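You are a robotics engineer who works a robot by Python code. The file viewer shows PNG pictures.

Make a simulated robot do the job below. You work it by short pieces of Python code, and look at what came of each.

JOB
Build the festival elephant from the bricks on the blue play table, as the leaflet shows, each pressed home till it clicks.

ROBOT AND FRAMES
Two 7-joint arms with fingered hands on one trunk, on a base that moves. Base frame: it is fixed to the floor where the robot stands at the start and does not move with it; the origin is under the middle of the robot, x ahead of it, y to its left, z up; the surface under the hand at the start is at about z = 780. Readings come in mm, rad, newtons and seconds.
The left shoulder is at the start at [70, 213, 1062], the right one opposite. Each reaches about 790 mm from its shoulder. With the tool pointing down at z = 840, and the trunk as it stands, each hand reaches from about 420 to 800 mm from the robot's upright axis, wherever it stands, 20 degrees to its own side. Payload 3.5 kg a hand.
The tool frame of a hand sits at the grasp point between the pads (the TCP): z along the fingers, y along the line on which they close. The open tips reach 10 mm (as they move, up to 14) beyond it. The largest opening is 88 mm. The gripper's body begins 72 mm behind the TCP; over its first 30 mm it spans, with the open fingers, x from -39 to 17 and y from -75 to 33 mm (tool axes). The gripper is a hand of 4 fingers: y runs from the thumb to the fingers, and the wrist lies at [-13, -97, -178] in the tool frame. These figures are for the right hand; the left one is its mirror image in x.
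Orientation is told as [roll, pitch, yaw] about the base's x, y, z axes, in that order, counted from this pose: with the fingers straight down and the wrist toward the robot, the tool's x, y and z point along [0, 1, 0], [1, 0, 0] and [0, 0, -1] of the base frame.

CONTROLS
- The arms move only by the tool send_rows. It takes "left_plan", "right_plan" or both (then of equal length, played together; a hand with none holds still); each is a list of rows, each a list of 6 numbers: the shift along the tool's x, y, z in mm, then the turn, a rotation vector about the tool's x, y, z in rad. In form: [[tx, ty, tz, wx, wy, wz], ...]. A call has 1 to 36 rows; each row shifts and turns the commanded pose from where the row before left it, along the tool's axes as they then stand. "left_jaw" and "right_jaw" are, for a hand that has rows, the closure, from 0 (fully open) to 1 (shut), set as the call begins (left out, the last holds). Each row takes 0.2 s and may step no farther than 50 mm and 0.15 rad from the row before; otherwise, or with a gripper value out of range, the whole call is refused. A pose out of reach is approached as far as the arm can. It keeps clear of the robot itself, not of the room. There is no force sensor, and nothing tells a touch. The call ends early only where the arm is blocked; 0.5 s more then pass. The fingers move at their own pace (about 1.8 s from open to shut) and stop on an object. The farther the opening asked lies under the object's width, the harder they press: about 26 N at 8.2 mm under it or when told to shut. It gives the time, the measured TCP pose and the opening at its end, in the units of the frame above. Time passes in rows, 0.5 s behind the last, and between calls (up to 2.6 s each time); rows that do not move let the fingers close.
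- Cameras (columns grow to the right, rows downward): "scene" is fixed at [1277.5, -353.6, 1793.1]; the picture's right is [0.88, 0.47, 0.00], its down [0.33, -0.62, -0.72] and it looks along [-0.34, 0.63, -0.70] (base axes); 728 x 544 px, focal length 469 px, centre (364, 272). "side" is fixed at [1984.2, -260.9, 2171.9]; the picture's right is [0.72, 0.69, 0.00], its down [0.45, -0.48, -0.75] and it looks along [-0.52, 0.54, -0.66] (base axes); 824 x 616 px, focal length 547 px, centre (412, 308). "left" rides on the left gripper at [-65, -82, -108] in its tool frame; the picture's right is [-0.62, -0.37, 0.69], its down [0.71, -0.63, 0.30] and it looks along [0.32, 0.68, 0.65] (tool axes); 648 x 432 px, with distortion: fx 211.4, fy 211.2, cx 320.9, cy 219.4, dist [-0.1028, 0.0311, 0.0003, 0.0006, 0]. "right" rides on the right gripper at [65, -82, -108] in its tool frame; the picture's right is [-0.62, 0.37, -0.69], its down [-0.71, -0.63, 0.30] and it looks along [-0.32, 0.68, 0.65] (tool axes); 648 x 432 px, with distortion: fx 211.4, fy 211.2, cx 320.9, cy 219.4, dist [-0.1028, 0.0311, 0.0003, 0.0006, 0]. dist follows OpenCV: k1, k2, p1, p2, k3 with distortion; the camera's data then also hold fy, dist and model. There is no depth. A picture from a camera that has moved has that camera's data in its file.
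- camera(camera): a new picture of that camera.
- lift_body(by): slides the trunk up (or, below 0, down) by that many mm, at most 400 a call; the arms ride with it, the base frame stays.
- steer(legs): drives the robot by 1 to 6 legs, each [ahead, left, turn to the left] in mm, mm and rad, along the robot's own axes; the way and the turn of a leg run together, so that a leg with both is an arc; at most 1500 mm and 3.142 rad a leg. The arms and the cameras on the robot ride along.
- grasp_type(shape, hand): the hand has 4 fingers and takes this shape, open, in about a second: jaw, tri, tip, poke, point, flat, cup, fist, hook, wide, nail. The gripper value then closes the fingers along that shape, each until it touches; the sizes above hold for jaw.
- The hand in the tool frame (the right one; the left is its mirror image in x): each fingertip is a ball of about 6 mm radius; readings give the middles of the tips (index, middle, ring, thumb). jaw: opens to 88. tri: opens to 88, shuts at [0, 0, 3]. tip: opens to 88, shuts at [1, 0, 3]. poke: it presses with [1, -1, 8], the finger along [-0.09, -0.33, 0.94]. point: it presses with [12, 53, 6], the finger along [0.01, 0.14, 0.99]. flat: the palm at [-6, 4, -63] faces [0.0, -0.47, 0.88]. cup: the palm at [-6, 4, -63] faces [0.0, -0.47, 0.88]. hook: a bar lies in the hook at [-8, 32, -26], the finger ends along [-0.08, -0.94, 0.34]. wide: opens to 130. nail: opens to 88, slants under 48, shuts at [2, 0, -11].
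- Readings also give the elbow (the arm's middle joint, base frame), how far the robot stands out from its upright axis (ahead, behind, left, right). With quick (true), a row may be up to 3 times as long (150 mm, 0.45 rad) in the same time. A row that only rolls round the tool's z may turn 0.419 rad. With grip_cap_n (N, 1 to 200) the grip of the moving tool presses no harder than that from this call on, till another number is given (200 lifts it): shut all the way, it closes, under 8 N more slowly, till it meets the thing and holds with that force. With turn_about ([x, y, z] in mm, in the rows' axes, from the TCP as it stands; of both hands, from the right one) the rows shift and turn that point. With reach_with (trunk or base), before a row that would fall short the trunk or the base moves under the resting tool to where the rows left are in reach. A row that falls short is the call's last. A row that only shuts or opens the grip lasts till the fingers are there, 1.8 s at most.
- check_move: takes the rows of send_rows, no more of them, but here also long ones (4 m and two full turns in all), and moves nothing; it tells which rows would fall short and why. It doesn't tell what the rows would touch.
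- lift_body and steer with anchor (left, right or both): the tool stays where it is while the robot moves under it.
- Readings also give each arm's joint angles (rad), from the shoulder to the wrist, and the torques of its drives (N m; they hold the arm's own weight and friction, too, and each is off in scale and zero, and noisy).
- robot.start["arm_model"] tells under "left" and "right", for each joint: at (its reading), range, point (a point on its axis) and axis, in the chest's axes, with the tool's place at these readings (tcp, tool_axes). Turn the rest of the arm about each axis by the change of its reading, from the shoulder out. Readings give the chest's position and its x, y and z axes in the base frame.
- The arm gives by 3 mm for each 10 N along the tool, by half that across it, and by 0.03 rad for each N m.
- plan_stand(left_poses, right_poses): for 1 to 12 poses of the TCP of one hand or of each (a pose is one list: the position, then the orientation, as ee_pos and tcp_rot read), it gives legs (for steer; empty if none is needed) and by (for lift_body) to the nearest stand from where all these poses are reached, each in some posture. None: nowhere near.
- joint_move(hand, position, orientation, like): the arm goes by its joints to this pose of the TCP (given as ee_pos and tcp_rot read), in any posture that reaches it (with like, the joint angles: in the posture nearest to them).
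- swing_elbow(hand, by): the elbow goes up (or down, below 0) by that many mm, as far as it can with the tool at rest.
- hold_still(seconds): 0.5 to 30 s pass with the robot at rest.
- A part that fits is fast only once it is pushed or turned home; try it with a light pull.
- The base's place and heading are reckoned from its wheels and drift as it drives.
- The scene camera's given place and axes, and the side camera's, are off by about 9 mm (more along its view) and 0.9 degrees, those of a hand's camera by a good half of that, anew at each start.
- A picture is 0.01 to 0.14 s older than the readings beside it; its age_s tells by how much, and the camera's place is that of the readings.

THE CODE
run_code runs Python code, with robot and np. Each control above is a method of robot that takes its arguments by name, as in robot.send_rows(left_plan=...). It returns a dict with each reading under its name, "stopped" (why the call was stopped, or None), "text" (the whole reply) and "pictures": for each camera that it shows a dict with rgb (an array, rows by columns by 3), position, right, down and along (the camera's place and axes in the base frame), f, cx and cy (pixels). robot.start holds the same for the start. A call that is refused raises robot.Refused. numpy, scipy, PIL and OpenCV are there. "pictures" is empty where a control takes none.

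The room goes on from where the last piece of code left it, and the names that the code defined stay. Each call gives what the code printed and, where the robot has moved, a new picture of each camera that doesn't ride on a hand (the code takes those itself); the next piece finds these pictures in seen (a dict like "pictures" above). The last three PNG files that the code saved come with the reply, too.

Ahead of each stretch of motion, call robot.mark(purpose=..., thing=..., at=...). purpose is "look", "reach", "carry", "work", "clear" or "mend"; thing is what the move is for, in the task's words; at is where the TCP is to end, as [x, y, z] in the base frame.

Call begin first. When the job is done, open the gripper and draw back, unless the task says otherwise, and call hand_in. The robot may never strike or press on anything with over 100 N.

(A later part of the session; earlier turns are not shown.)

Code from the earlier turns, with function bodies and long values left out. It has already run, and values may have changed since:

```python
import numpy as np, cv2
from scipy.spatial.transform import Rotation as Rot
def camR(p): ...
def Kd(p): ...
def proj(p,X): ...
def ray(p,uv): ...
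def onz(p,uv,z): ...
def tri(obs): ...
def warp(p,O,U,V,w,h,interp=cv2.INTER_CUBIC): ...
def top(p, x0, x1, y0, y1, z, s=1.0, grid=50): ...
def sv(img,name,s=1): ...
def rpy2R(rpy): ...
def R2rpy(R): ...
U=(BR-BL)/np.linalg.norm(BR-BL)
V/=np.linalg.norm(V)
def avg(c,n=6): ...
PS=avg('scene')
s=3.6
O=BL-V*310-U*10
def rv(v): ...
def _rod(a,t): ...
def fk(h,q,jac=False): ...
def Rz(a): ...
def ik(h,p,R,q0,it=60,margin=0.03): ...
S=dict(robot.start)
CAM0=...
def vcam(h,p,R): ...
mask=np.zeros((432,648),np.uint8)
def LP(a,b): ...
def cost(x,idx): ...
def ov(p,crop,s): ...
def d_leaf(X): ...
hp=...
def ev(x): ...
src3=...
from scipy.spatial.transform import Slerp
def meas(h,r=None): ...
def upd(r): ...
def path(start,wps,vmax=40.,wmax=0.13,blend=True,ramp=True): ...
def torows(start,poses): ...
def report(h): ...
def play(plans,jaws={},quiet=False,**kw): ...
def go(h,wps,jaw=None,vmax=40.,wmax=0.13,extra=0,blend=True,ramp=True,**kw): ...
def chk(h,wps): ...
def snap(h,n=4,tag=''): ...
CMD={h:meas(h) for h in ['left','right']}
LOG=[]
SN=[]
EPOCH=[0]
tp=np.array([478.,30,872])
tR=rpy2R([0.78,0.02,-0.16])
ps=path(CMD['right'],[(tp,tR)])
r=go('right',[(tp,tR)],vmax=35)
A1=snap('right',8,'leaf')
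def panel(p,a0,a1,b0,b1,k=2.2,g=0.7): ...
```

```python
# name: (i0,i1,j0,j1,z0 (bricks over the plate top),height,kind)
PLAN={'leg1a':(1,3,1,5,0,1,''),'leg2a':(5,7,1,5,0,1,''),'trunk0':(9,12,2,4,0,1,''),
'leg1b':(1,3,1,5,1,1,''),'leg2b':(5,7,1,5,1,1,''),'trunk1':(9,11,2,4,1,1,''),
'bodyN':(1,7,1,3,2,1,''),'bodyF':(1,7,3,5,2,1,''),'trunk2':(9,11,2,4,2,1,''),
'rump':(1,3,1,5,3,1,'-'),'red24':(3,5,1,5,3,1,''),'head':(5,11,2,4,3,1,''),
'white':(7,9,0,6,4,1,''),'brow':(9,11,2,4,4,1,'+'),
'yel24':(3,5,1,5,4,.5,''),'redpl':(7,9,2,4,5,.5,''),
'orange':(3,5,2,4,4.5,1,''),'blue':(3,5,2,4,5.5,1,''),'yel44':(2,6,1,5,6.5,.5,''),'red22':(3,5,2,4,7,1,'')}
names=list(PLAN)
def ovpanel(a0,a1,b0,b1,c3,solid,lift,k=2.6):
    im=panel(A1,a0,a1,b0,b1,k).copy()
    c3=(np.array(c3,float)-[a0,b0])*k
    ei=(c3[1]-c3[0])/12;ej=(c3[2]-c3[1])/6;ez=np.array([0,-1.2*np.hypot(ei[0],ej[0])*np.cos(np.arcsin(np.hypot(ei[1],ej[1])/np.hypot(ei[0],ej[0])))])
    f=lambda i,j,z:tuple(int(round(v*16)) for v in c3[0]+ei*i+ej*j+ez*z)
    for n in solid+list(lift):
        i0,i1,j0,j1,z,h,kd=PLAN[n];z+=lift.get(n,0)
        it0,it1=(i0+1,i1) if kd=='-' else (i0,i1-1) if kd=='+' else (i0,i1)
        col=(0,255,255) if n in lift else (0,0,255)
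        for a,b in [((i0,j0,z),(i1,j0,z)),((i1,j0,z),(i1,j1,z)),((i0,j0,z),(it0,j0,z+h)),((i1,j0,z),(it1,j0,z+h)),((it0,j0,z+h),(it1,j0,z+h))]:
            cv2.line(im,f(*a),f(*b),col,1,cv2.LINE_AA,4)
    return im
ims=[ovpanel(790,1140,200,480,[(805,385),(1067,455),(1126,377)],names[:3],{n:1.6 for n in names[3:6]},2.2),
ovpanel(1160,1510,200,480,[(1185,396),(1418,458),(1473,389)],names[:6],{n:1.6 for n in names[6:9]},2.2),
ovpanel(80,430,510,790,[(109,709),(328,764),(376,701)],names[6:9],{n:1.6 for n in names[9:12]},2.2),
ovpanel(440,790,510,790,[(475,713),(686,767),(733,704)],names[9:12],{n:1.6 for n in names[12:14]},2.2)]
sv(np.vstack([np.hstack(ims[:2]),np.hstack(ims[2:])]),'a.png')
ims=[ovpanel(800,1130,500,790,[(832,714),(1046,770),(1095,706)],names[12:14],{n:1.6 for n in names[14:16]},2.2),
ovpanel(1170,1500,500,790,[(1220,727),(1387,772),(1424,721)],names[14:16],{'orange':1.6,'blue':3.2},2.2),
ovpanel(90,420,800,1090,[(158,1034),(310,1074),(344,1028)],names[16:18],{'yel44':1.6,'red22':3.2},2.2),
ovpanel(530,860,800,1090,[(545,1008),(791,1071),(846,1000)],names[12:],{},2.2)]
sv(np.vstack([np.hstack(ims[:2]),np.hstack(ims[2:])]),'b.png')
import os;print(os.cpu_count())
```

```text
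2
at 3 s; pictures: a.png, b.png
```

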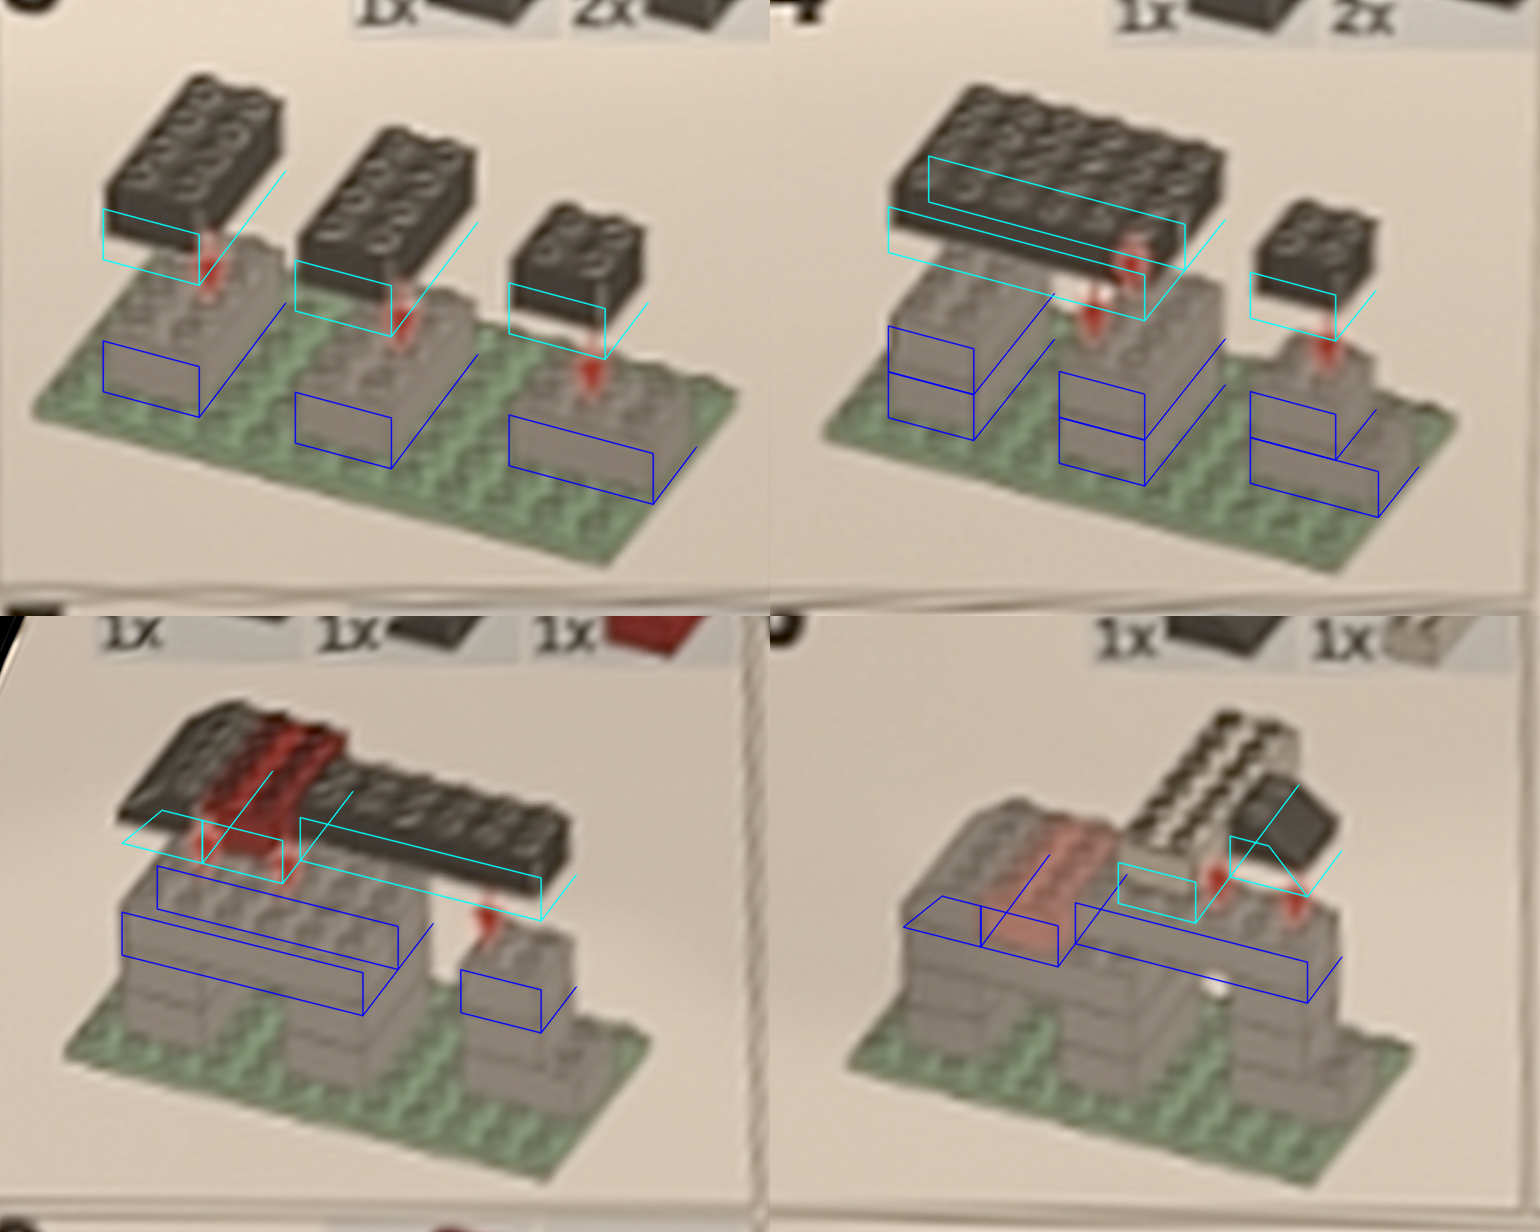

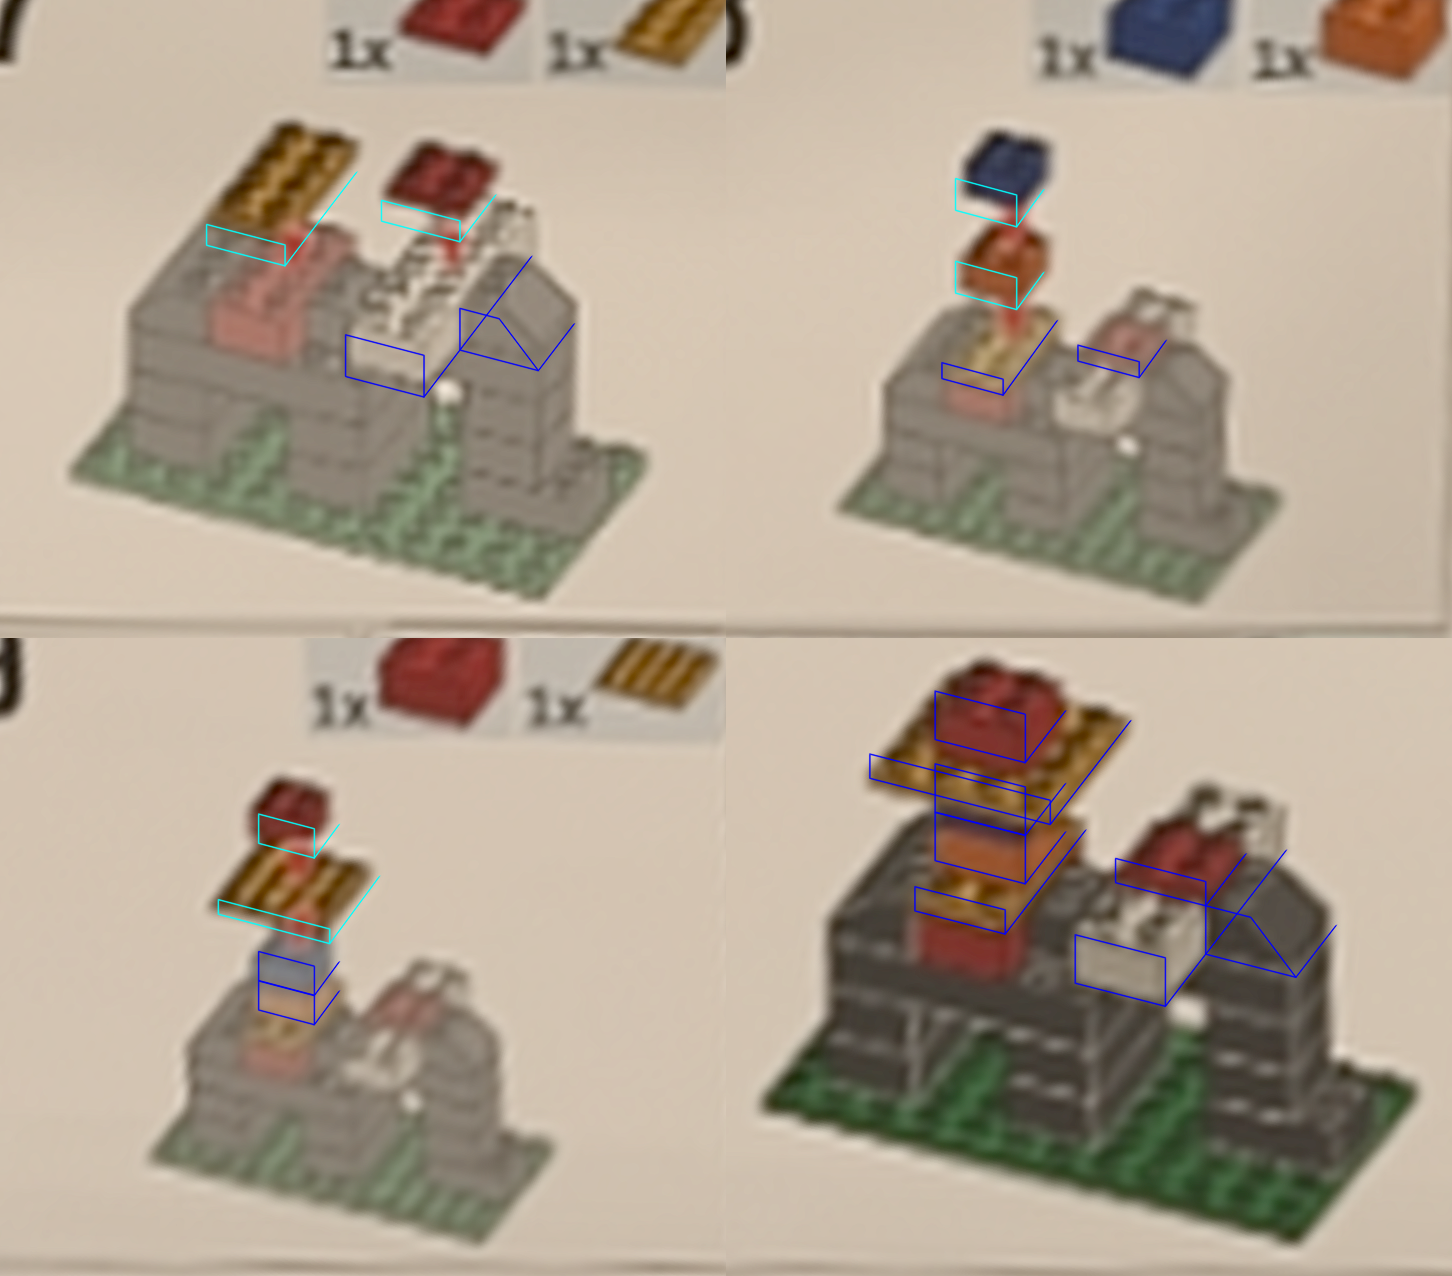

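```python
for p in SN:
    h=p['hand'];pp,R=meas(h,p['S']);print(h,(R.T@(p['position']-pp)).round(2),Rot.from_matrix((camR(p)@R).T@CAM0[h][1]).as_rotvec().round(4))
sv(A1['rgb'][300:410,0:220],'a.png',7)
sv(np.hstack([A1['rgb'][300:370,310:380],SN[1]['rgb'][215:285,35:105]]),'b.png',10)
```

```text
left [ -63.03  -83.01 -108.93] [ 0. -0. -0.]
right [  64.12  -83.23 -109.06] [-0. -0.  0.]
right [  64.8   -82.89 -109.63] [-0.0003  0.0018  0.0022]
left [ -62.93  -82.91 -109.03] [ 0.001  -0.0007 -0.    ]
at 3 s; pictures: a.png, b.png
```

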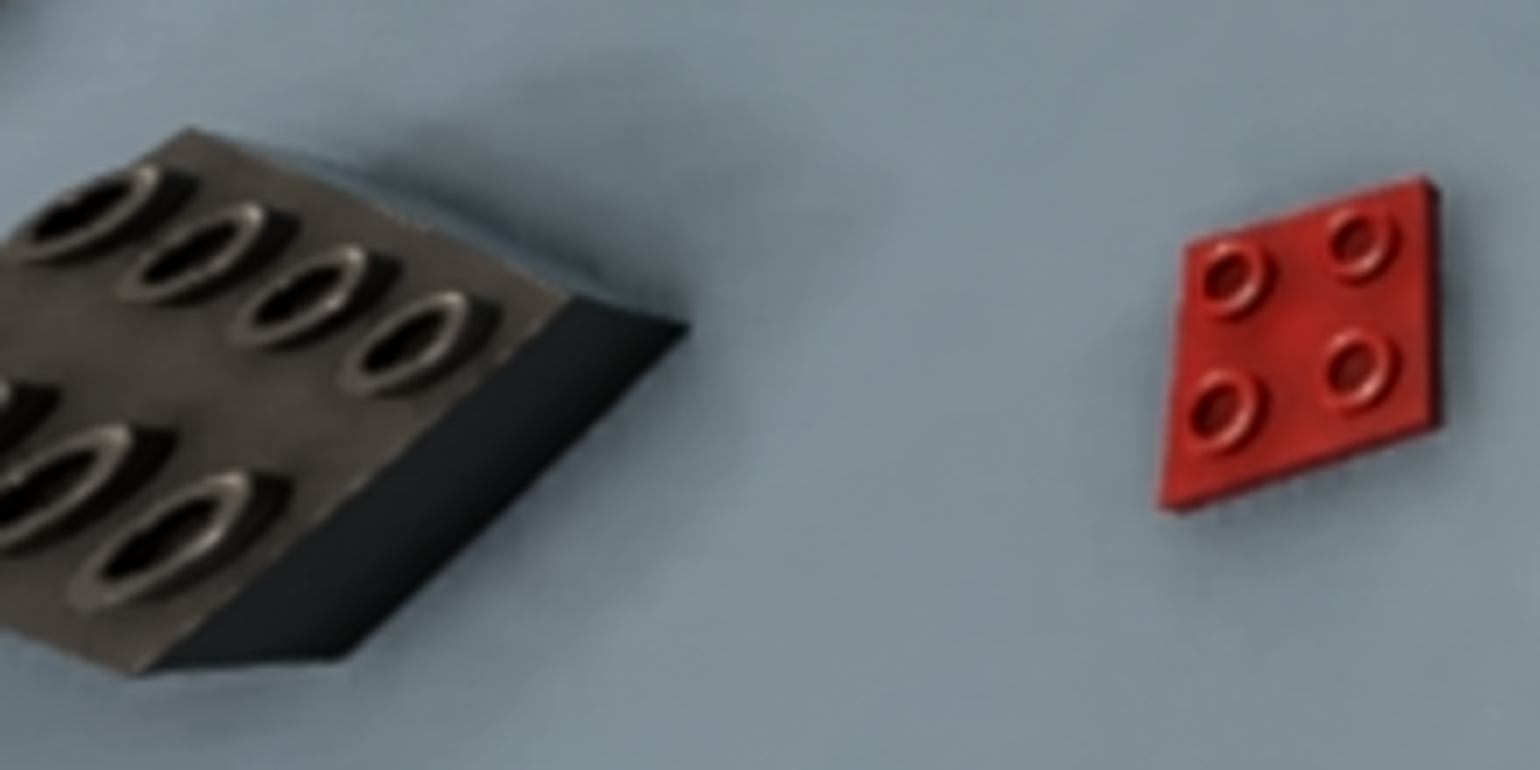

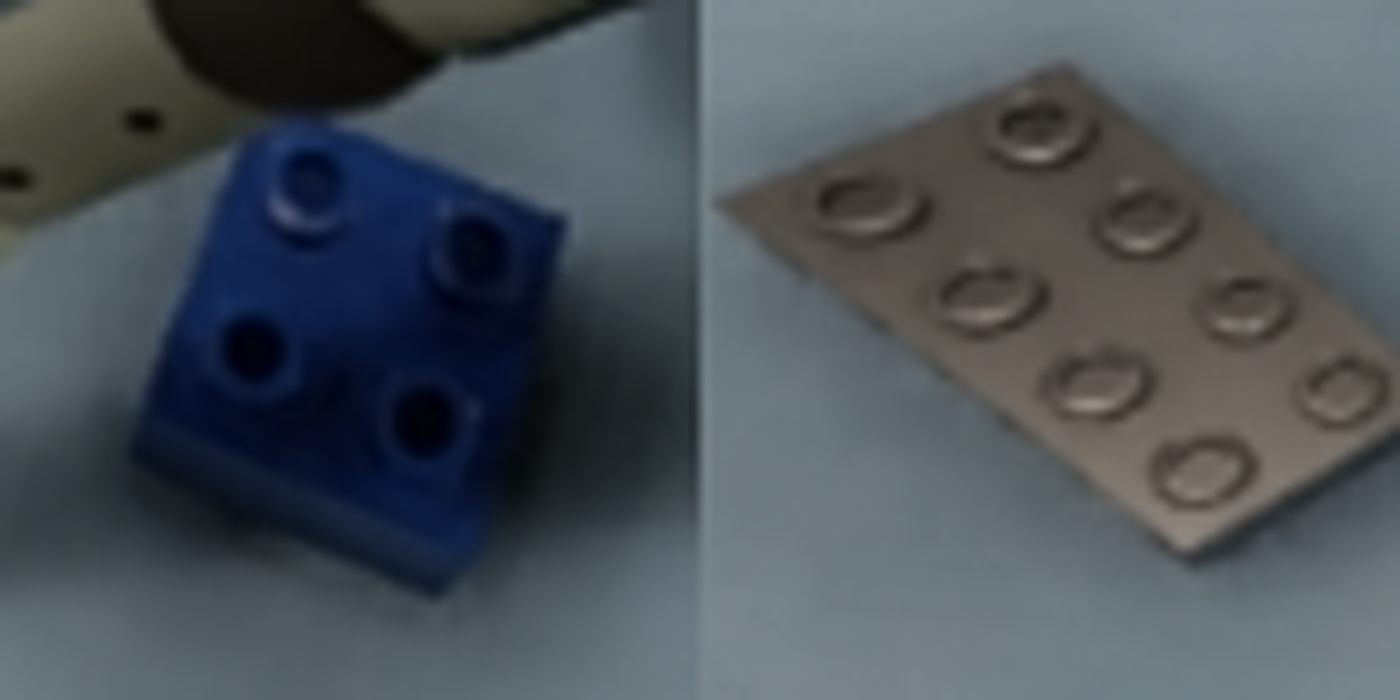

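```python
src4='''
import scipy.sparse as sp
from scipy.sparse.linalg import splu
SS=3;GEO=dict(P=16.0,gap=0.1,ro=4.7,ri=3.1,hs=4.5,H=19.2,lip=4.0)
_RM={}
def raymap(p):
    key=(p['f'],p['rgb'].shape)
    if key not in _RM:
        Hh,Ww=p['rgb'].shape[:2];K,d=Kd(p)
        u,v=np.meshgrid((np.arange(Ww*SS)+.5)/SS-.5,(np.arange(Hh*SS)+.5)/SS-.5)
        xd=(u-K[0,2])/K[0,0];yd=(v-K[1,2])/K[1,1];x=xd.copy();y=yd.copy()
        if np.any(d):
          for _ in range(40):
            r2=x*x+y*y;k=1+d[0]*r2+d[1]*r2*r2
            x=0.5*x+0.5*(xd-2*d[2]*x*y-d[3]*(r2+2*x*x))/k;y=0.5*y+0.5*(yd-d[2]*(r2+2*y*y)-2*d[3]*x*y)/k
        _RM[key]=np.stack([x,y,np.ones_like(x)],-1).astype(np.float32)
    return _RM[key]
def T4(R,t):
    T=np.eye(4);T[:3,:3]=R;T[:3,3]=t;return T
def TZ(x,y,z,a=0): return T4(Rz(a),[x,y,z])
def ap(T,X): return np.asarray(X,float)@T[:3,:3].T+T[:3,3]
inv=np.linalg.inv
def brick(nx,ny,h=1.,slope=0,T=None,studs=True,hmm=None): return dict(nx=nx,ny=ny,h=h,slope=slope,T=np.eye(4) if T is None else T,studs=studs,hmm=hmm)
def bgeo(b):
    P=GEO['P'];a=b['nx']*P/2-GEO['gap'];c=b['ny']*P/2-GEO['gap'];h=b['hmm'] or b['h']*GEO['H']
    pl=[((0,0,1),h),((0,0,-1),0),((1,0,0),a),((-1,0,0),a),((0,1,0),c),((0,-1,0),c)]
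    st=[((i-(b['nx']-1)/2)*P,(j-(b['ny']-1)/2)*P) for i in range(b['nx']) for j in range(b['ny'])]
    prof=[(-a,0),(a,0),(a,h),(-a,h)]
    if b['slope']:
        sg=b['slope'];n=np.array([sg*(h-GEO['lip']),0,a]);n/=np.linalg.norm(n);pl.append((n,n[2]*h));st=[x for x in st if x[0]*sg<0]
        prof=[(-a*sg,0),(a*sg,0),(a*sg,GEO['lip']),(0,h),(-a*sg,h)]
    if not b['studs']: st=[]
    return a,c,h,pl,st,prof
def _bb(p,X,roi,pad=1.5):
    uv=proj(p,X);x0,y0,x1,y1=roi
    if (uv<-9e3).any(): return None
    lo=np.floor((uv.min(0)-pad-[x0,y0]+.5)*SS).astype(int);hi=np.ceil((uv.max(0)+pad-[x0,y0]+.5)*SS).astype(int)
    lo=np.maximum(lo,0);hi=np.minimum(hi,[(x1-x0)*SS,(y1-y0)*SS])
    if (hi<=lo).any(): return None
    return slice(lo[1],hi[1]),slice(lo[0],hi[0])
_C8=np.array([[i,j,k] for i in(-1,0,1) for j in(-1,0,1) for k in(0,1)],float)
def render(p,items,roi):
    x0,y0,x1,y1=roi;D=raymap(p)[y0*SS:y1*SS,x0*SS:x1*SS];sh=D.shape[:2]
    Z=np.full(sh,1e9,np.float32);L=np.zeros(sh,np.int32);A=np.zeros(sh+(2,),np.float32);Rc=camR(p)
    ro,ri,hs=GEO['ro'],GEO['ri'],GEO['hs']
    with np.errstate(all='ignore'):
      for k,(b,T) in enumerate(items):
        a,c,h,pl,st,_=bgeo(b);o=T[:3,:3].T@(p['position']-T[:3,3]);M=(Rc@T[:3,:3]).astype(np.float32)
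        sl=_bb(p,ap(T,_C8*[a,c,h]),roi,3)
        if sl is not None:
            d=D[sl]@M;tn=np.full(d.shape[:2],-1e9,np.float32);tf=-tn;f=np.zeros(d.shape[:2],np.int32)
            for i,(n,cc) in enumerate(pl):
                n=np.array(n,np.float32);nd=d@n;t=np.float32(cc-n@o)/nd
                e=(nd<0)&(t>tn);tn=np.where(e,t,tn);f[e]=i;tf=np.where(nd>0,np.minimum(tf,t),tf)
            m=(tn<tf)&(tn<Z[sl])&(tn>0);Z[sl][m]=tn[m];L[sl][m]=1+k*11+f[m]
            zz=(o[2]+tn*d[...,2])/h*2-1
            A[sl][m]=np.stack([zz[m],zz[m]**2-.33],-1)*(f[m]>1)[:,None]
        for sx,sy in st:
            sl=_bb(p,ap(T,_C8*[ro,ro,hs]+[sx,sy,h]),roi,.5)
            if sl is None: continue
            d=D[sl]@M;ox,oy=o[0]-sx,o[1]-sy;dx,dy,dz=d[...,0],d[...,1],d[...,2]
            tt=(h+hs-o[2])/dz;px=ox+tt*dx;py=oy+tt*dy;r=np.hypot(px,py)
            aa=dx*dx+dy*dy;t0=-(ox*dx+oy*dy)/aa;m2=(ox+t0*dx)**2+(oy+t0*dy)**2
            ts=t0-np.sqrt((ro*ro-m2)/aa);zs=o[2]+ts*dz;side=(zs>h)&(zs<h+hs)
            ti=t0+np.sqrt((ri*ri-m2)/aa);zi=o[2]+ti*dz
            topm=(r<ro)&(dz<0);cls=np.where(topm,np.where(r>ri,8,np.where(zi>h,9,10)),7)
            t=np.where(topm,tt,ts);tq=np.where(cls==9,ti,t);m=(topm|side)&(t<Z[sl])&(t>0)
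            qx=ox+tq*dx;qy=oy+tq*dy;rr=np.hypot(qx,qy)+1e-3
            Z[sl][m]=t[m];L[sl][m]=1+k*11+cls[m];A[sl][m]=np.stack([qx/rr,qy/rr],-1)[m]*(cls[m]<10)[:,None]
    return Z,L,A,D
def gitems(groups): return [(b,g['T']@b['T']) for g in groups for b in g['b']]
def groi(p,groups,pad=8):
    uv=np.concatenate([proj(p,ap(T,_C8*(np.array(bgeo(b)[:3])+[0,0,5]))) for b,T in gitems(groups)]);Hh,Ww=p['rgb'].shape[:2]
    lo=np.clip(np.floor(uv.min(0)-pad),0,[Ww,Hh]).astype(int);hi=np.clip(np.ceil(uv.max(0)+pad),0,[Ww,Hh]).astype(int)
    return lo[0],lo[1],hi[0],hi[1]
def _blurM(n,sig):
    k=int(np.ceil(2.5*sig));w=np.exp(-np.arange(-k,k+1)**2/2/sig**2);M=sp.diags(list(w),list(range(-k,k+1)),shape=(n,n)).tocsr()
    return sp.diags(1/np.asarray(M.sum(1)).ravel())@M
def tw(T,x):
    T=T.copy();T[:3,:3]=rv(x[3:])@T[:3,:3];T[:3,3]+=x[:3];return T
def lin(p,groups,roi,sig,mask=None,extra=0,grid=12,wprev=None):
    x0,y0,x1,y1=roi;h,w=y1-y0,x1-x0;items=gitems(groups);gid=np.array([i for i,g in enumerate(groups) for b in g['b']])
    Z,L,A,D=render(p,items,roi)
    I=np.sqrt(p['rgb'][y0:y1,x0:x1].astype(np.float32)+10)*20 if p.get('sq',True) else p['rgb'][y0:y1,x0:x1].astype(np.float32)
    I=p['rgb'][y0:y1,x0:x1].astype(np.float32)
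    if extra: I=cv2.GaussianBlur(I,(0,0),extra)
    sg=np.hypot(sig,extra)
    G=np.where(L>0,gid[np.maximum(L-1,0)//11],-1)
    act=np.isin(G,[i for i,g in enumerate(groups) if g.get('use',True)])
    fg=act.reshape(h,SS,w,SS).any((1,3)).astype(np.uint8);kk=2*int(2+2*sg)+1
    W0=cv2.dilate(fg,cv2.getStructuringElement(cv2.MORPH_ELLIPSE,(kk,kk))).astype(np.float32)
    if mask is not None:
        mk=mask[y0:y1,x0:x1].astype(np.uint8)
        if extra: mk=cv2.dilate(mk,np.ones((2*int(extra+.5)+1,)*2,np.uint8))
        W0*=1-mk
    yy,xx=np.mgrid[0:h*SS,0:w*SS];pix=((yy//SS)*w+xx//SS).ravel();Lf=L.ravel();nl=len(items)*11+1;n=h*w
    key=pix.astype(np.int64)*nl+Lf;uk,iv=np.unique(key,return_inverse=True);up=uk//nl;ul=uk%nl
    cov=np.bincount(iv)/SS**2;a0=np.bincount(iv,A[...,0].ravel())/SS**2;a1=np.bincount(iv,A[...,1].ravel())/SS**2
    gx=(up%w)/grid;gy=(up//w)/grid;ix=gx.astype(int);iy=gy.astype(int);fx=gx-ix;fy=gy-iy;ngx=w//grid+2;ng=ngx*(h//grid+2)
    gl=np.where((ul>0)&((ul-1)%11>=7),ul-(ul-1)%11+np.where((ul-1)%11==8,8,7),ul)
    cols=[ul*3,ul*3+1,ul*3+2]+[nl*3+gl*ng+(iy+j)*ngx+ix+i for i in(0,1) for j in(0,1)]
    vals=[cov,a0,a1]+[cov*(fx if i else 1-fx)*(fy if j else 1-fy) for i in(0,1) for j in(0,1)]
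    uc,ci=np.unique(np.concatenate(cols),return_inverse=True)
    B0=sp.csr_matrix((np.concatenate(vals),(np.tile(up,7),ci)),shape=(n,len(uc)))
    use=np.flatnonzero(W0.ravel()>0);Bl=sp.kron(_blurM(h,sg),_blurM(w,sg)).tocsr()[use];B=(Bl@B0).tocsr()
    lam=np.where(uc<nl*3,np.where(uc%3==0,0.01,0.3),0.3 if not extra else 3*extra**2)
    y=I.reshape(-1,3)[use];mu=np.median(y,0);y=y-mu;wt=np.ones(len(use))
    for _ in range(2):
        BW=sp.diags(wt)@B;lu=splu((B.T@BW+sp.diags(lam)).tocsc());co=lu.solve(BW.T@y);r=y-B@co
        rn=np.sqrt((r**2).mean(1));sc=max(3.,2.5*np.median(rn));w_used=wt;wt=1/(1+(rn/sc)**2)
    BW=sp.diags(wt)@B;lu=splu((B.T@BW+sp.diags(lam)).tocsc());co=lu.solve(BW.T@y);r=y-B@co
    ci=ci.reshape(7,-1);base=co[ci[0]]+sum(co[ci[3+k]]*(vals[3+k]/cov)[:,None] for k in range(4))
    Iss=(base[iv]+co[ci[1]][iv]*A[...,0].reshape(-1,1)+co[ci[2]][iv]*A[...,1].reshape(-1,1)).reshape(h*SS,w*SS,3).astype(np.float32)
    gy_,gx_=np.gradient(Iss,axis=(0,1));gx_*=SS;gy_*=SS
    Zm=Z.copy();Gm=G.copy()
    for dy_,dx_ in[(0,1),(0,-1),(1,0),(-1,0)]:
        Zs=np.roll(Z,(dy_,dx_),(0,1));m=Zs<Zm;Zm[m]=Zs[m];Gm[m]=np.roll(G,(dy_,dx_),(0,1))[m]
    Rc=camR(p);K,dd=Kd(p);Js=[]
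    for gi,g in enumerate(groups):
        m=Gm==gi;d=D[m];z=Zm[m];X=(d*z[:,None])@Rc+p['position']-g['T'][:3,3]
        x_,y_=d[:,0],d[:,1];r2=x_*x_+y_*y_;k=1+dd[0]*r2+dd[1]*r2*r2;k1=2*(dd[0]+2*dd[1]*r2);pm=pix[m.ravel()];gxm=gx_[m];gym=gy_[m]
        for q in range(6):
            e=np.eye(3)[q%3];v=(np.broadcast_to(e,X.shape) if q<3 else np.cross(e,X))@Rc.T
            ax=(v[:,0]-x_*v[:,2])/z;ay=(v[:,1]-y_*v[:,2])/z;dr=k1*(x_*ax+y_*ay)
            du=K[0,0]*(k*ax+x_*dr);dv=K[1,1]*(k*ay+y_*dr);dI=-(gxm*du[:,None]+gym*dv[:,None])
            Js.append(Bl@np.stack([np.bincount(pm,dI[:,c],n) for c in range(3)],1)/SS**2)
    J=np.concatenate(Js,1);Jp=(J-B@lu.solve(BW.T@J)).reshape(len(use),-1,3);J=J.reshape(Jp.shape)
    s2=(wt*(r**2).mean(1)).sum()/wt.sum()*25*(sg/0.8)**2
    Hs=np.einsum('n,nac,nbc->ab',wt,Jp,J,optimize=True)/s2;Hs=(Hs+Hs.T)/2;gr=np.einsum('n,nac,nc->a',wt,J,r,optimize=True)/s2
    syn=I.copy().reshape(-1,3);syn[use]=B@co+mu
    return Hs,gr,dict(rms=float(np.sqrt((r**2).mean())),rob=float(np.mean(np.log1p((r**2).mean(1)/25))),syn=syn.reshape(h,w,3),roi=roi,n=len(use))
PLANAR=[30,30,1e-3,1e-5,1e-5,.5];FREE=[30,30,30,.3,.3,.5];FIX=[1e-3]*3+[1e-5]*3
def fit(p,groups,mask=None,sched=(2,2,2,1,1,0,0,0,0,0,0),sig=None,verb=False,roi=None):
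    sig=sig or (0.7 if p.get('hand')!='left' else 1.1)
    T0=[g.get('T0',g['T']).copy() for g in groups];Pi=np.diag(1/np.concatenate([g.get('sd',PLANAR) for g in groups]).astype(float)**2)
    for it,ex in enumerate(sched):
        ro=roi or groi(p,[g for g in groups if g.get('use',True)],8+int(2*ex))
        Hs,gr,info=lin(p,groups,ro,sig,mask,ex)
        d0=np.concatenate([np.r_[g['T'][:3,3]-T[:3,3],Rot.from_matrix(g['T'][:3,:3]@T[:3,:3].T).as_rotvec()] for g,T in zip(groups,T0)])
        C=inv(Hs+Pi);dx=C@(gr*1.3-Pi@d0*1.0) if ex else C@(gr-Pi@d0)
        for i,g in enumerate(groups):
            g['T']=tw(g['T'],dx[6*i:6*i+6]);g['H']=Hs[6*i:6*i+6,6*i:6*i+6];g['err']=np.sqrt(np.diag(C))[6*i:6*i+6]
            g['g']=(gr-Hs@dx)[6*i:6*i+6]
        if verb: print(it,ex,round(info['rms'],2),dx.round(3))
        if ex==0 and np.abs(dx.reshape(-1,6)*[1,1,1,30,30,30]).max()<0.015: break
    info['last']=np.abs(dx.reshape(-1,6)*[1,1,1,30,30,30]).max()
    return info
def ps(T):
    e=Rot.from_matrix(T[:3,:3]).as_euler('ZYX');return '(%.2f %.2f %.2f) yaw %.2f pitch %.2f roll %.2f'%(*T[:3,3],*np.degrees(e))
def show(p,groups,roi=None,k=6,gam=0.6,mask=None,syn=None,pad=12):
    roi=roi or groi(p,groups,pad);x0,y0,x1,y1=roi
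    f=lambda a:(255*(np.clip(cv2.resize(a.astype(np.float32),None,fx=k,fy=k,interpolation=cv2.INTER_CUBIC),0,255)/255)**gam).astype(np.uint8)
    raw=f(p['rgb'][y0:y1,x0:x1]);im=raw.copy()
    Z,L,A,D=render(p,gitems(groups),roi);c=(L-1)%11;L=np.where((L>0)&(c==10),L-1,L)
    Lk=cv2.resize(L.astype(np.float32),(im.shape[1],im.shape[0]),interpolation=cv2.INTER_NEAREST)
    e=(Lk!=np.roll(Lk,1,0))|(Lk!=np.roll(Lk,1,1))
    if mask is not None: e&=cv2.resize(mask[y0:y1,x0:x1],(im.shape[1],im.shape[0]),interpolation=cv2.INTER_NEAREST)==0
    im[e]=(0.35*im[e]+0.65*np.array([255,255,0])).astype(np.uint8)
    return im,raw
def tile(ims,W=1800):
    rows=[[]];w=0
    for im in ims:
        if w+im.shape[1]>W and rows[-1]: rows.append([]);w=0
        rows[-1].append(im);w+=im.shape[1]
    rs=[np.hstack([np.pad(i,((0,max(j.shape[0] for j in r)-i.shape[0]),(0,0),(0,0))) for i in r]) for r in rows]
    return np.vstack([np.pad(r,((0,0),(0,max(q.shape[1] for q in rs)-r.shape[1]),(0,0))) for r in rs])
def coarse(p,g,mask=None,rng=14,arng=0.2,others=(),step=1.5):
    """edge search in x, y, yaw"""
    roi=groi(p,[g],10);x0,y0,x1,y1=roi;Z,L,A,D=render(p,gitems([g]+list(others)),roi);c=(L-1)%11;own=(L>0)&(L<=11*len(g['b']))
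    L2=np.where((L>0)&(c==10),L-1,L);pts=[];nrm=[]
    for lab in np.unique(L2[own]):
        m=(L2==lab);b=cv2.GaussianBlur(m.astype(np.float32),(0,0),1.5);e=m&(cv2.erode(m.astype(np.uint8),np.ones((3,3),np.uint8))==0)
        gy,gx=np.gradient(b);ii=np.argwhere(e)[::5]
        wt=0.4 if (lab-1)%11>=7 else 1
        for i,j in ii:
            nn=np.hypot(gx[i,j],gy[i,j])+1e-6;pts.append(D[i,j]*Z[i,j]);nrm.append((gx[i,j]/nn*wt,gy[i,j]/nn*wt))
    X=np.array(pts)@camR(p)+p['position']-g['T'][:3,3];nrm=np.array(nrm)
    if len(X)>1200: ii=np.random.default_rng(0).choice(len(X),1200,replace=False);X=X[ii];nrm=nrm[ii]
    I=cv2.GaussianBlur(np.sqrt(p['rgb'].astype(np.float32)+5),(0,0),0.8);GY,GX=np.gradient(I,axis=(0,1));Hh,Ww=I.shape[:2]
    ok=np.ones((Hh,Ww),np.float32) if mask is None else 1-mask.astype(np.float32);ok[[0,-1]]=0;ok[:,[0,-1]]=0
    best=[];o=np.arange(-rng,rng+.1,step);off=np.array([[a,b,0] for a in o for b in o])
    for a in np.arange(-arng,arng+1e-3,0.04) if arng else [0]:
        uv=np.round(proj(p,(X@Rz(a).T+g['T'][:3,3])[None]+off[:,None])).astype(int);u=np.clip(uv[...,0],0,Ww-1);v=np.clip(uv[...,1],0,Hh-1)
        e=np.sqrt(((GX[v,u]*nrm[:,:1]+GY[v,u]*nrm[:,1:])**2).sum(-1));t=np.sqrt(((GX[v,u]*nrm[:,1:]-GY[v,u]*nrm[:,:1])**2).sum(-1))
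        k=ok[v,u];sc=((np.sqrt(e)-np.sqrt(t))*k).sum(1)/(k.sum(1)+0.2*len(X));i=sc.argmax();best.append((sc[i],a,off[i]))
    sc,a,of=max(best,key=lambda x:x[0]);g['T']=tw(g['T'],np.r_[of,0,0,a]);return sc,a,of
'''
open('/workdir/v.py','w').write(src4);exec(src4)
import time
t0=time.time();ims=[]
MR=mask.copy()
for p in [SN[1],A1]:
  for nm,b,T in [('B',brick(4,2),TZ(377,243,780,np.radians(87))),('redpl',brick(2,2,.5),TZ(407,133,780,np.radians(33))),('blue',brick(2,2),TZ(454,-2,780,np.radians(-5)))]:
    g=dict(b=[b],T=T,sd=[30,30,30,.01,.01,.5]);c=coarse(p,g,MR);info=fit(p,[g],MR)
    print(nm,c,ps(g['T']),g['err'].round(3),round(info['rms'],2),info['last'],time.time()-t0)
    ims+= [show(p,[g],k=5)[0],cv2.resize(np.clip(info['syn'],0,255).astype(np.uint8),None,fx=4,fy=4,interpolation=cv2.INTER_CUBIC)]
sv(tile(ims),'a.png')
```

```text
B (np.float32(0.24174176), np.float64(-0.03999999999999998), array([-0.5,  1. ,  0. ])) (377.17 245.95 774.90) yaw 84.36 pitch -0.55 roll -0.15 [0.155 0.277 0.77  0.006 0.007 0.002] 6.15 0.04726931730844268 9.92011547088623
redpl (np.float32(0.22024934), np.float64(-0.03999999999999998), array([ 2.5, -2. ,  0. ])) (409.93 131.42 768.89) yaw 32.70 pitch 0.12 roll -0.02 [0.635 0.219 3.217 0.01  0.01  0.007] 4.35 0.007972411479186495 11.23350477218628
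blue (np.float32(0.19836035), np.float64(-0.07999999999999999), array([ 1. , -3.5,  0. ])) (458.51 -8.67 769.05) yaw -9.22 pitch 0.02 roll 0.57 [0.633 0.85  2.134 0.009 0.009 0.008] 3.02 1.4803119166123035 12.449601173400879
B (np.float32(0.45299423), np.float64(-0.03999999999999998), array([2.5, 2.5, 0. ])) (378.93 251.48 775.32) yaw 84.12 pitch -1.51 roll -0.27 [0.031 0.161 0.128 0.001 0.001 0.001] 5.34 0.047013388060634376 17.77153182029724
redpl (np.float32(0.38826695), np.float64(2.7755575615628914e-17), array([ 4. , -3.5,  0. ])) (411.69 134.00 772.78) yaw 32.72 pitch -0.89 roll 0.17 [0.071 0.314 0.478 0.005 0.005 0.003] 7.06 0.01028612891737753 19.813270807266235
blue (np.float32(0.20317307), np.float64(-0.12), array([ 4., -5.,  0.])) (459.59 -6.55 775.02) yaw -9.81 pitch -0.40 roll 0.17 [0.207 0.168 0.519 0.007 0.005 0.004] 4.13 0.09563391754849716 21.430490493774414
at 3 s; pictures: a.png
```

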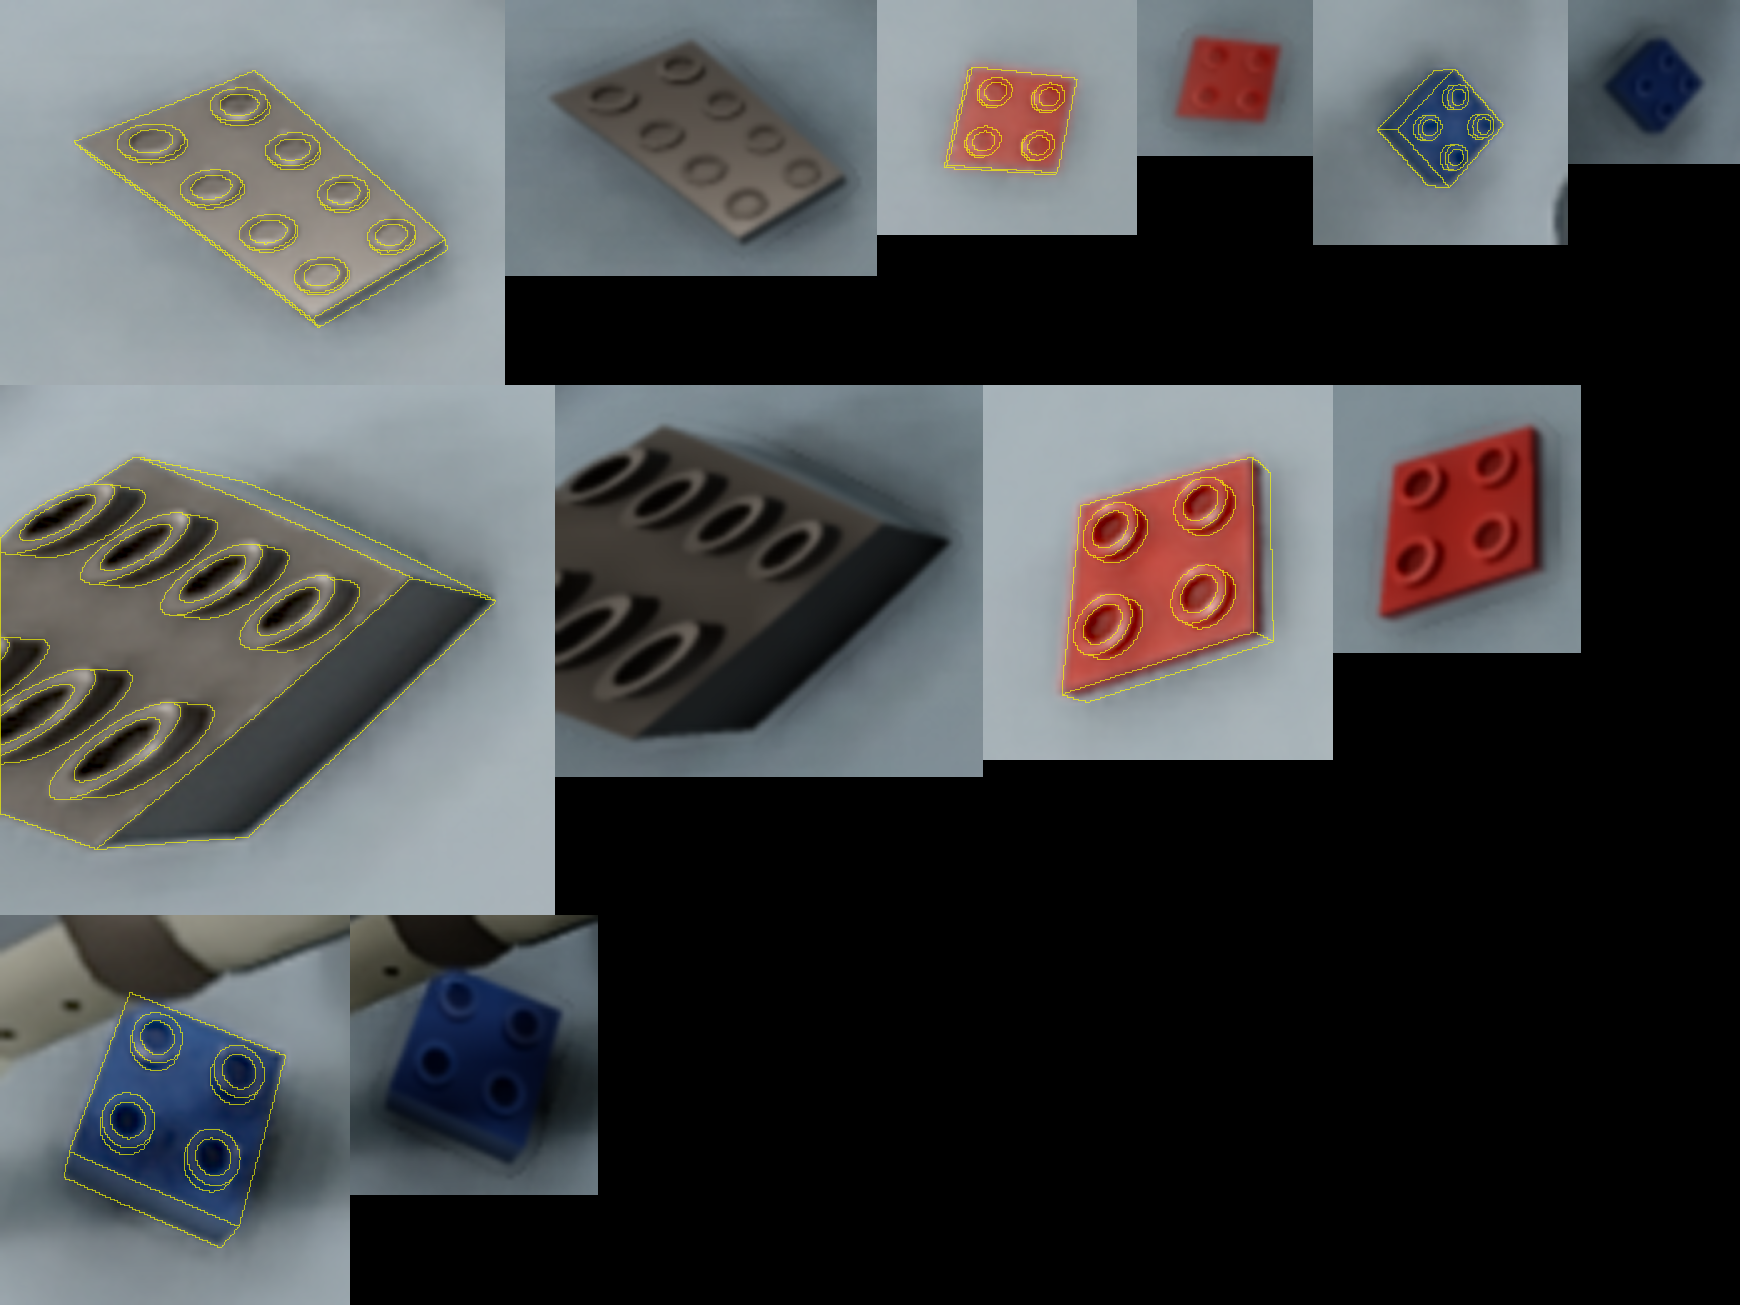

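```python
gB=dict(b=[brick(4,2)],T=TZ(378.9,251.5,775.3,np.radians(84.1)),sd=FREE);fit(A1,[gB],MR,sched=(0,)*5)
gP=dict(b=[brick(2,2,hmm=6.4)],T=TZ(411.7,134,776,np.radians(32.7)),sd=[30,30,30,.01,.01,.5]);fit(A1,[gP],MR,sched=(0,)*5)
gU=dict(b=[brick(2,2)],T=TZ(459.6,-6.5,775,np.radians(-9.8)),sd=[30,30,30,.01,.01,.5]);fit(A1,[gU],MR,sched=(0,)*5)
def cst(g,sig=None):
    g=dict(g);i=fit(A1,[g],MR,sched=(0,0,0),sig=sig);return round(i['rob']*i['n'],1),round(float(g['T'][2,3]),2)
for sg in [0.5,0.6,0.7,0.8]: 
    i=fit(A1,[dict(gB)],MR,sched=(0,0),sig=sg);print(sg,i['rob'],i['n'])
for k,vs in [('hs',[3.2,3.6,4.0,4.5]),('ro',[4.6,4.8,5.0]),('ri',[2.8,3.1,3.4]),('H',[18.6,19.2,19.8]),('gap',[0,0.1,0.2,0.35])]:
    res=[]
    for v in vs:
        GEO[k]=v;res.append((cst(gB),cst(gP),cst(gU)));print(k,v,res[-1])
    GEO[k]=vs[int(np.argmin([sum(x[0] for x in r) for r in res]))]
for hm in [5.5,6.4,7.2,8,9.6]:
    gP['b']=[brick(2,2,hmm=hm)];g=dict(gP);g['T']=tw(gP['T'],np.array([0,0,6.4-hm,0,0,0]));print(hm,cst(g))
print(GEO)
```

```text
0.5 0.43899639959837755 6066
0.6 0.4050945197111599 6067
0.7 0.39749719024017355 6069
0.8 0.40768676995396563 6073
hs 3.2 ((3524.5, 776.66), (1224.3, 775.15), (694.1, 774.94))
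hs 3.6 ((2787.0, 776.95), (1191.3, 775.3), (688.7, 775.0))
hs 4.0 ((2367.6, 776.4), (1166.7, 775.35), (678.6, 775.02))
hs 4.5 ((2409.7, 775.24), (1174.7, 775.23), (671.3, 774.99))
ro 4.6 ((2364.9, 776.41), (1175.5, 775.69), (683.3, 775.09))
ro 4.8 ((2433.0, 776.42), (1199.1, 775.09), (681.1, 774.94))
ro 5.0 ((2760.4, 776.32), (1249.5, 774.71), (683.1, 774.81))
ri 2.8 ((2452.2, 776.45), (1222.8, 775.81), (703.6, 775.33))
ri 3.1 ((2364.9, 776.41), (1175.5, 775.69), (683.3, 775.09))
ri 3.4 ((2554.5, 776.02), (1227.3, 774.91), (705.3, 774.75))
H 18.6 ((2643.0, 777.89), (1175.5, 775.69), (686.7, 775.91))
H 19.2 ((2364.9, 776.41), (1175.5, 775.69), (683.3, 775.09))
H 19.8 ((2541.7, 774.72), (1175.5, 775.69), (686.4, 774.21))
gap 0 ((2383.4, 775.77), (1179.9, 774.78), (696.6, 774.06))
gap 0.1 ((2364.9, 776.41), (1175.5, 775.69), (683.3, 775.09))
gap 0.2 ((2333.8, 777.0), (1145.0, 776.38), (670.0, 776.03))
gap 0.35 ((2368.2, 777.84), (1132.5, 777.66), (672.1, 777.42))
5.5 (1122.9, 777.86)
6.4 (1145.0, 776.38)
7.2 (1165.4, 775.56)
8 (1168.2, 774.96)
9.6 (1262.1, 773.41)
{'P': 16.0, 'gap': 0.2, 'ro': 4.6, 'ri': 3.1, 'hs': 4.0, 'H': 19.2, 'lip': 4.0}
at 3 s; pictures: none, as the robot has not moved
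```

```python
GEO.update(hs=4.2,ro=4.7,gap=0.15)
d2r=np.radians
INV={'A':(brick(4,2),343,458,32),'B':(brick(4,2),377,246,84),'C':(brick(4,2),745,140,96),'D':(brick(4,2),797,212,126),
'E':(brick(6,2),590,472,-31),'F':(brick(6,2),725,525,89),'G':(brick(6,2),610,725,65),'H':(brick(3,2),712,625,25),
'I':(brick(2,2),675,390,-20),'J':(brick(2,2),532,675,-10),'K':(brick(2,2,slope=1),612,605,170),'L':(brick(2,4,slope=1),515,558,168),
'white':(brick(6,2),752,358,103),'orange':(brick(2,2),712,238,30),'blue':(brick(2,2),458,-7,-10),'red24':(brick(4,2),480,-108,100),
'redpl':(brick(2,2,1/3),410,132,33),'red22':(brick(2,2),396,358,-12),'yel24':(brick(4,2,1/3),453,455,130),'yel44':(brick(4,4,1/3),455,780,0),
'base':(brick(12,6,hmm=3.2),342,649,-55)}
ML=np.zeros((432,648),np.uint8)
cv2.fillPoly(ML,[(np.array([(650,410),(510,355),(400,400),(260,470),(0,435),(0,864),(350,864),(390,720),(485,580),(590,625),(750,675),(772,630),(640,545),(625,490)])/2).astype(np.int32)],1)
ZT=777.
OBS={'left':{},'scene':{}};ims=[]
for nm in ['A','B','E','F','I','L','red22','yel24','yel44','base','white']:
    b,x,y,a=INV[nm];g=dict(b=[b],T=TZ(x,y,ZT,d2r(a)));c=coarse(SN[0],g,ML,rng=12 if nm=='base' else 18,arng=0.12);i=fit(SN[0],[g],ML,sched=(2,2,1,1,0,0,0));OBS['left'][nm]=g['T']
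    print(nm,ps(g['T']),round(i['rms'],1),round(i['last'],2));ims.append(show(SN[0],[g],k=4,pad=6)[0])
sv(tile(ims),'a.png')
ims=[]
for nm in INV:
    b,x,y,a=INV[nm];g=dict(b=[b],T=TZ(x-2,y+10+max(0,y-200)*0.04,ZT,d2r(a)));c=coarse(PS,g,None,rng=20 if nm!='base' else 10,arng=0.12);i=fit(PS,[g],None,sched=(1,1,1,0,0,0),sig=0.6);OBS['scene'][nm]=g['T']
    print(nm,ps(g['T']),round(i['rms'],1),round(i['last'],2));ims+=list(show(PS,[g],k=6,pad=4))
sv(tile(ims),'b.png')
```

```text
A (344.90 459.46 777.00) yaw 31.29 pitch 0.00 roll -0.00 3.3 0.07
B (379.49 241.71 777.00) yaw 84.62 pitch 0.00 roll -0.00 2.6 0.02
E (592.35 470.92 777.00) yaw -27.90 pitch 0.00 roll -0.00 3.4 0.06
F (728.03 526.15 777.00) yaw 88.51 pitch 0.00 roll -0.00 3.9 0.18
I (684.16 391.29 777.00) yaw -16.43 pitch 0.00 roll -0.00 3.2 0.18
L (520.68 563.30 777.00) yaw 164.39 pitch -0.00 roll 0.00 3.2 0.07
red22 (398.34 357.80 777.00) yaw -15.28 pitch -0.00 roll 0.00 3.4 0.01
yel24 (462.67 458.74 777.00) yaw 130.35 pitch -0.00 roll 0.00 3.5 0.05
yel44 (466.25 791.76 777.00) yaw -1.04 pitch 0.00 roll -0.00 3.7 0.1
base (345.39 656.66 777.00) yaw -54.73 pitch -0.00 roll -0.00 4.0 0.15
white (755.40 362.10 777.00) yaw 105.50 pitch -0.00 roll 0.00 7.3 1.6
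A (334.15 485.45 777.00) yaw 29.98 pitch 0.00 roll -0.00 10.1 0.15
B (364.27 264.10 777.00) yaw 82.80 pitch 0.00 roll 0.00 12.1 0.21
C (750.83 147.12 777.00) yaw 97.88 pitch -0.00 roll 0.00 7.7 0.05
D (801.96 217.90 777.00) yaw 129.66 pitch 0.00 roll -0.00 7.0 0.04
E (588.52 489.24 777.00) yaw -29.78 pitch 0.00 roll -0.00 8.1 0.08
F (729.94 540.97 777.00) yaw 87.72 pitch 0.00 roll -0.00 8.7 0.11
G (616.29 751.79 777.00) yaw 62.04 pitch 0.00 roll -0.00 10.7 0.85
H (716.09 647.65 777.00) yaw 25.80 pitch 0.00 roll -0.00 8.7 0.02
I (679.74 406.25 777.00) yaw -20.00 pitch -0.00 roll 0.00 8.2 0.08
J (535.11 700.50 777.00) yaw -12.18 pitch -0.00 roll 0.00 8.9 0.1
K (622.07 624.77 777.00) yaw 159.20 pitch -0.00 roll -0.00 12.8 0.51
L (517.12 585.45 777.00) yaw 163.93 pitch -0.00 roll 0.00 6.8 0.08
white (761.15 369.47 777.00) yaw 105.21 pitch 0.00 roll 0.00 9.8 0.09
orange (716.12 245.92 777.00) yaw 28.66 pitch -0.00 roll 0.00 9.0 0.37
blue (439.99 6.75 777.00) yaw -10.35 pitch 0.00 roll -0.00 5.1 0.04
red24 (470.35 -99.60 777.00) yaw 105.20 pitch 0.00 roll -0.00 9.2 0.93
redpl (394.78 147.88 777.00) yaw 32.21 pitch -0.00 roll -0.00 9.3 0.02
red22 (386.91 380.22 777.00) yaw -17.94 pitch 0.00 roll 0.00 13.4 0.07
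yel24 (456.13 480.39 777.00) yaw 128.78 pitch 0.00 roll 0.00 9.4 0.05
yel44 (468.61 821.39 777.00) yaw -2.39 pitch -0.00 roll -0.00 9.4 0.04
base (336.45 686.19 777.00) yaw -56.04 pitch 0.00 roll -0.00 17.8 0.13
at 3 s; pictures: a.png, b.png
```

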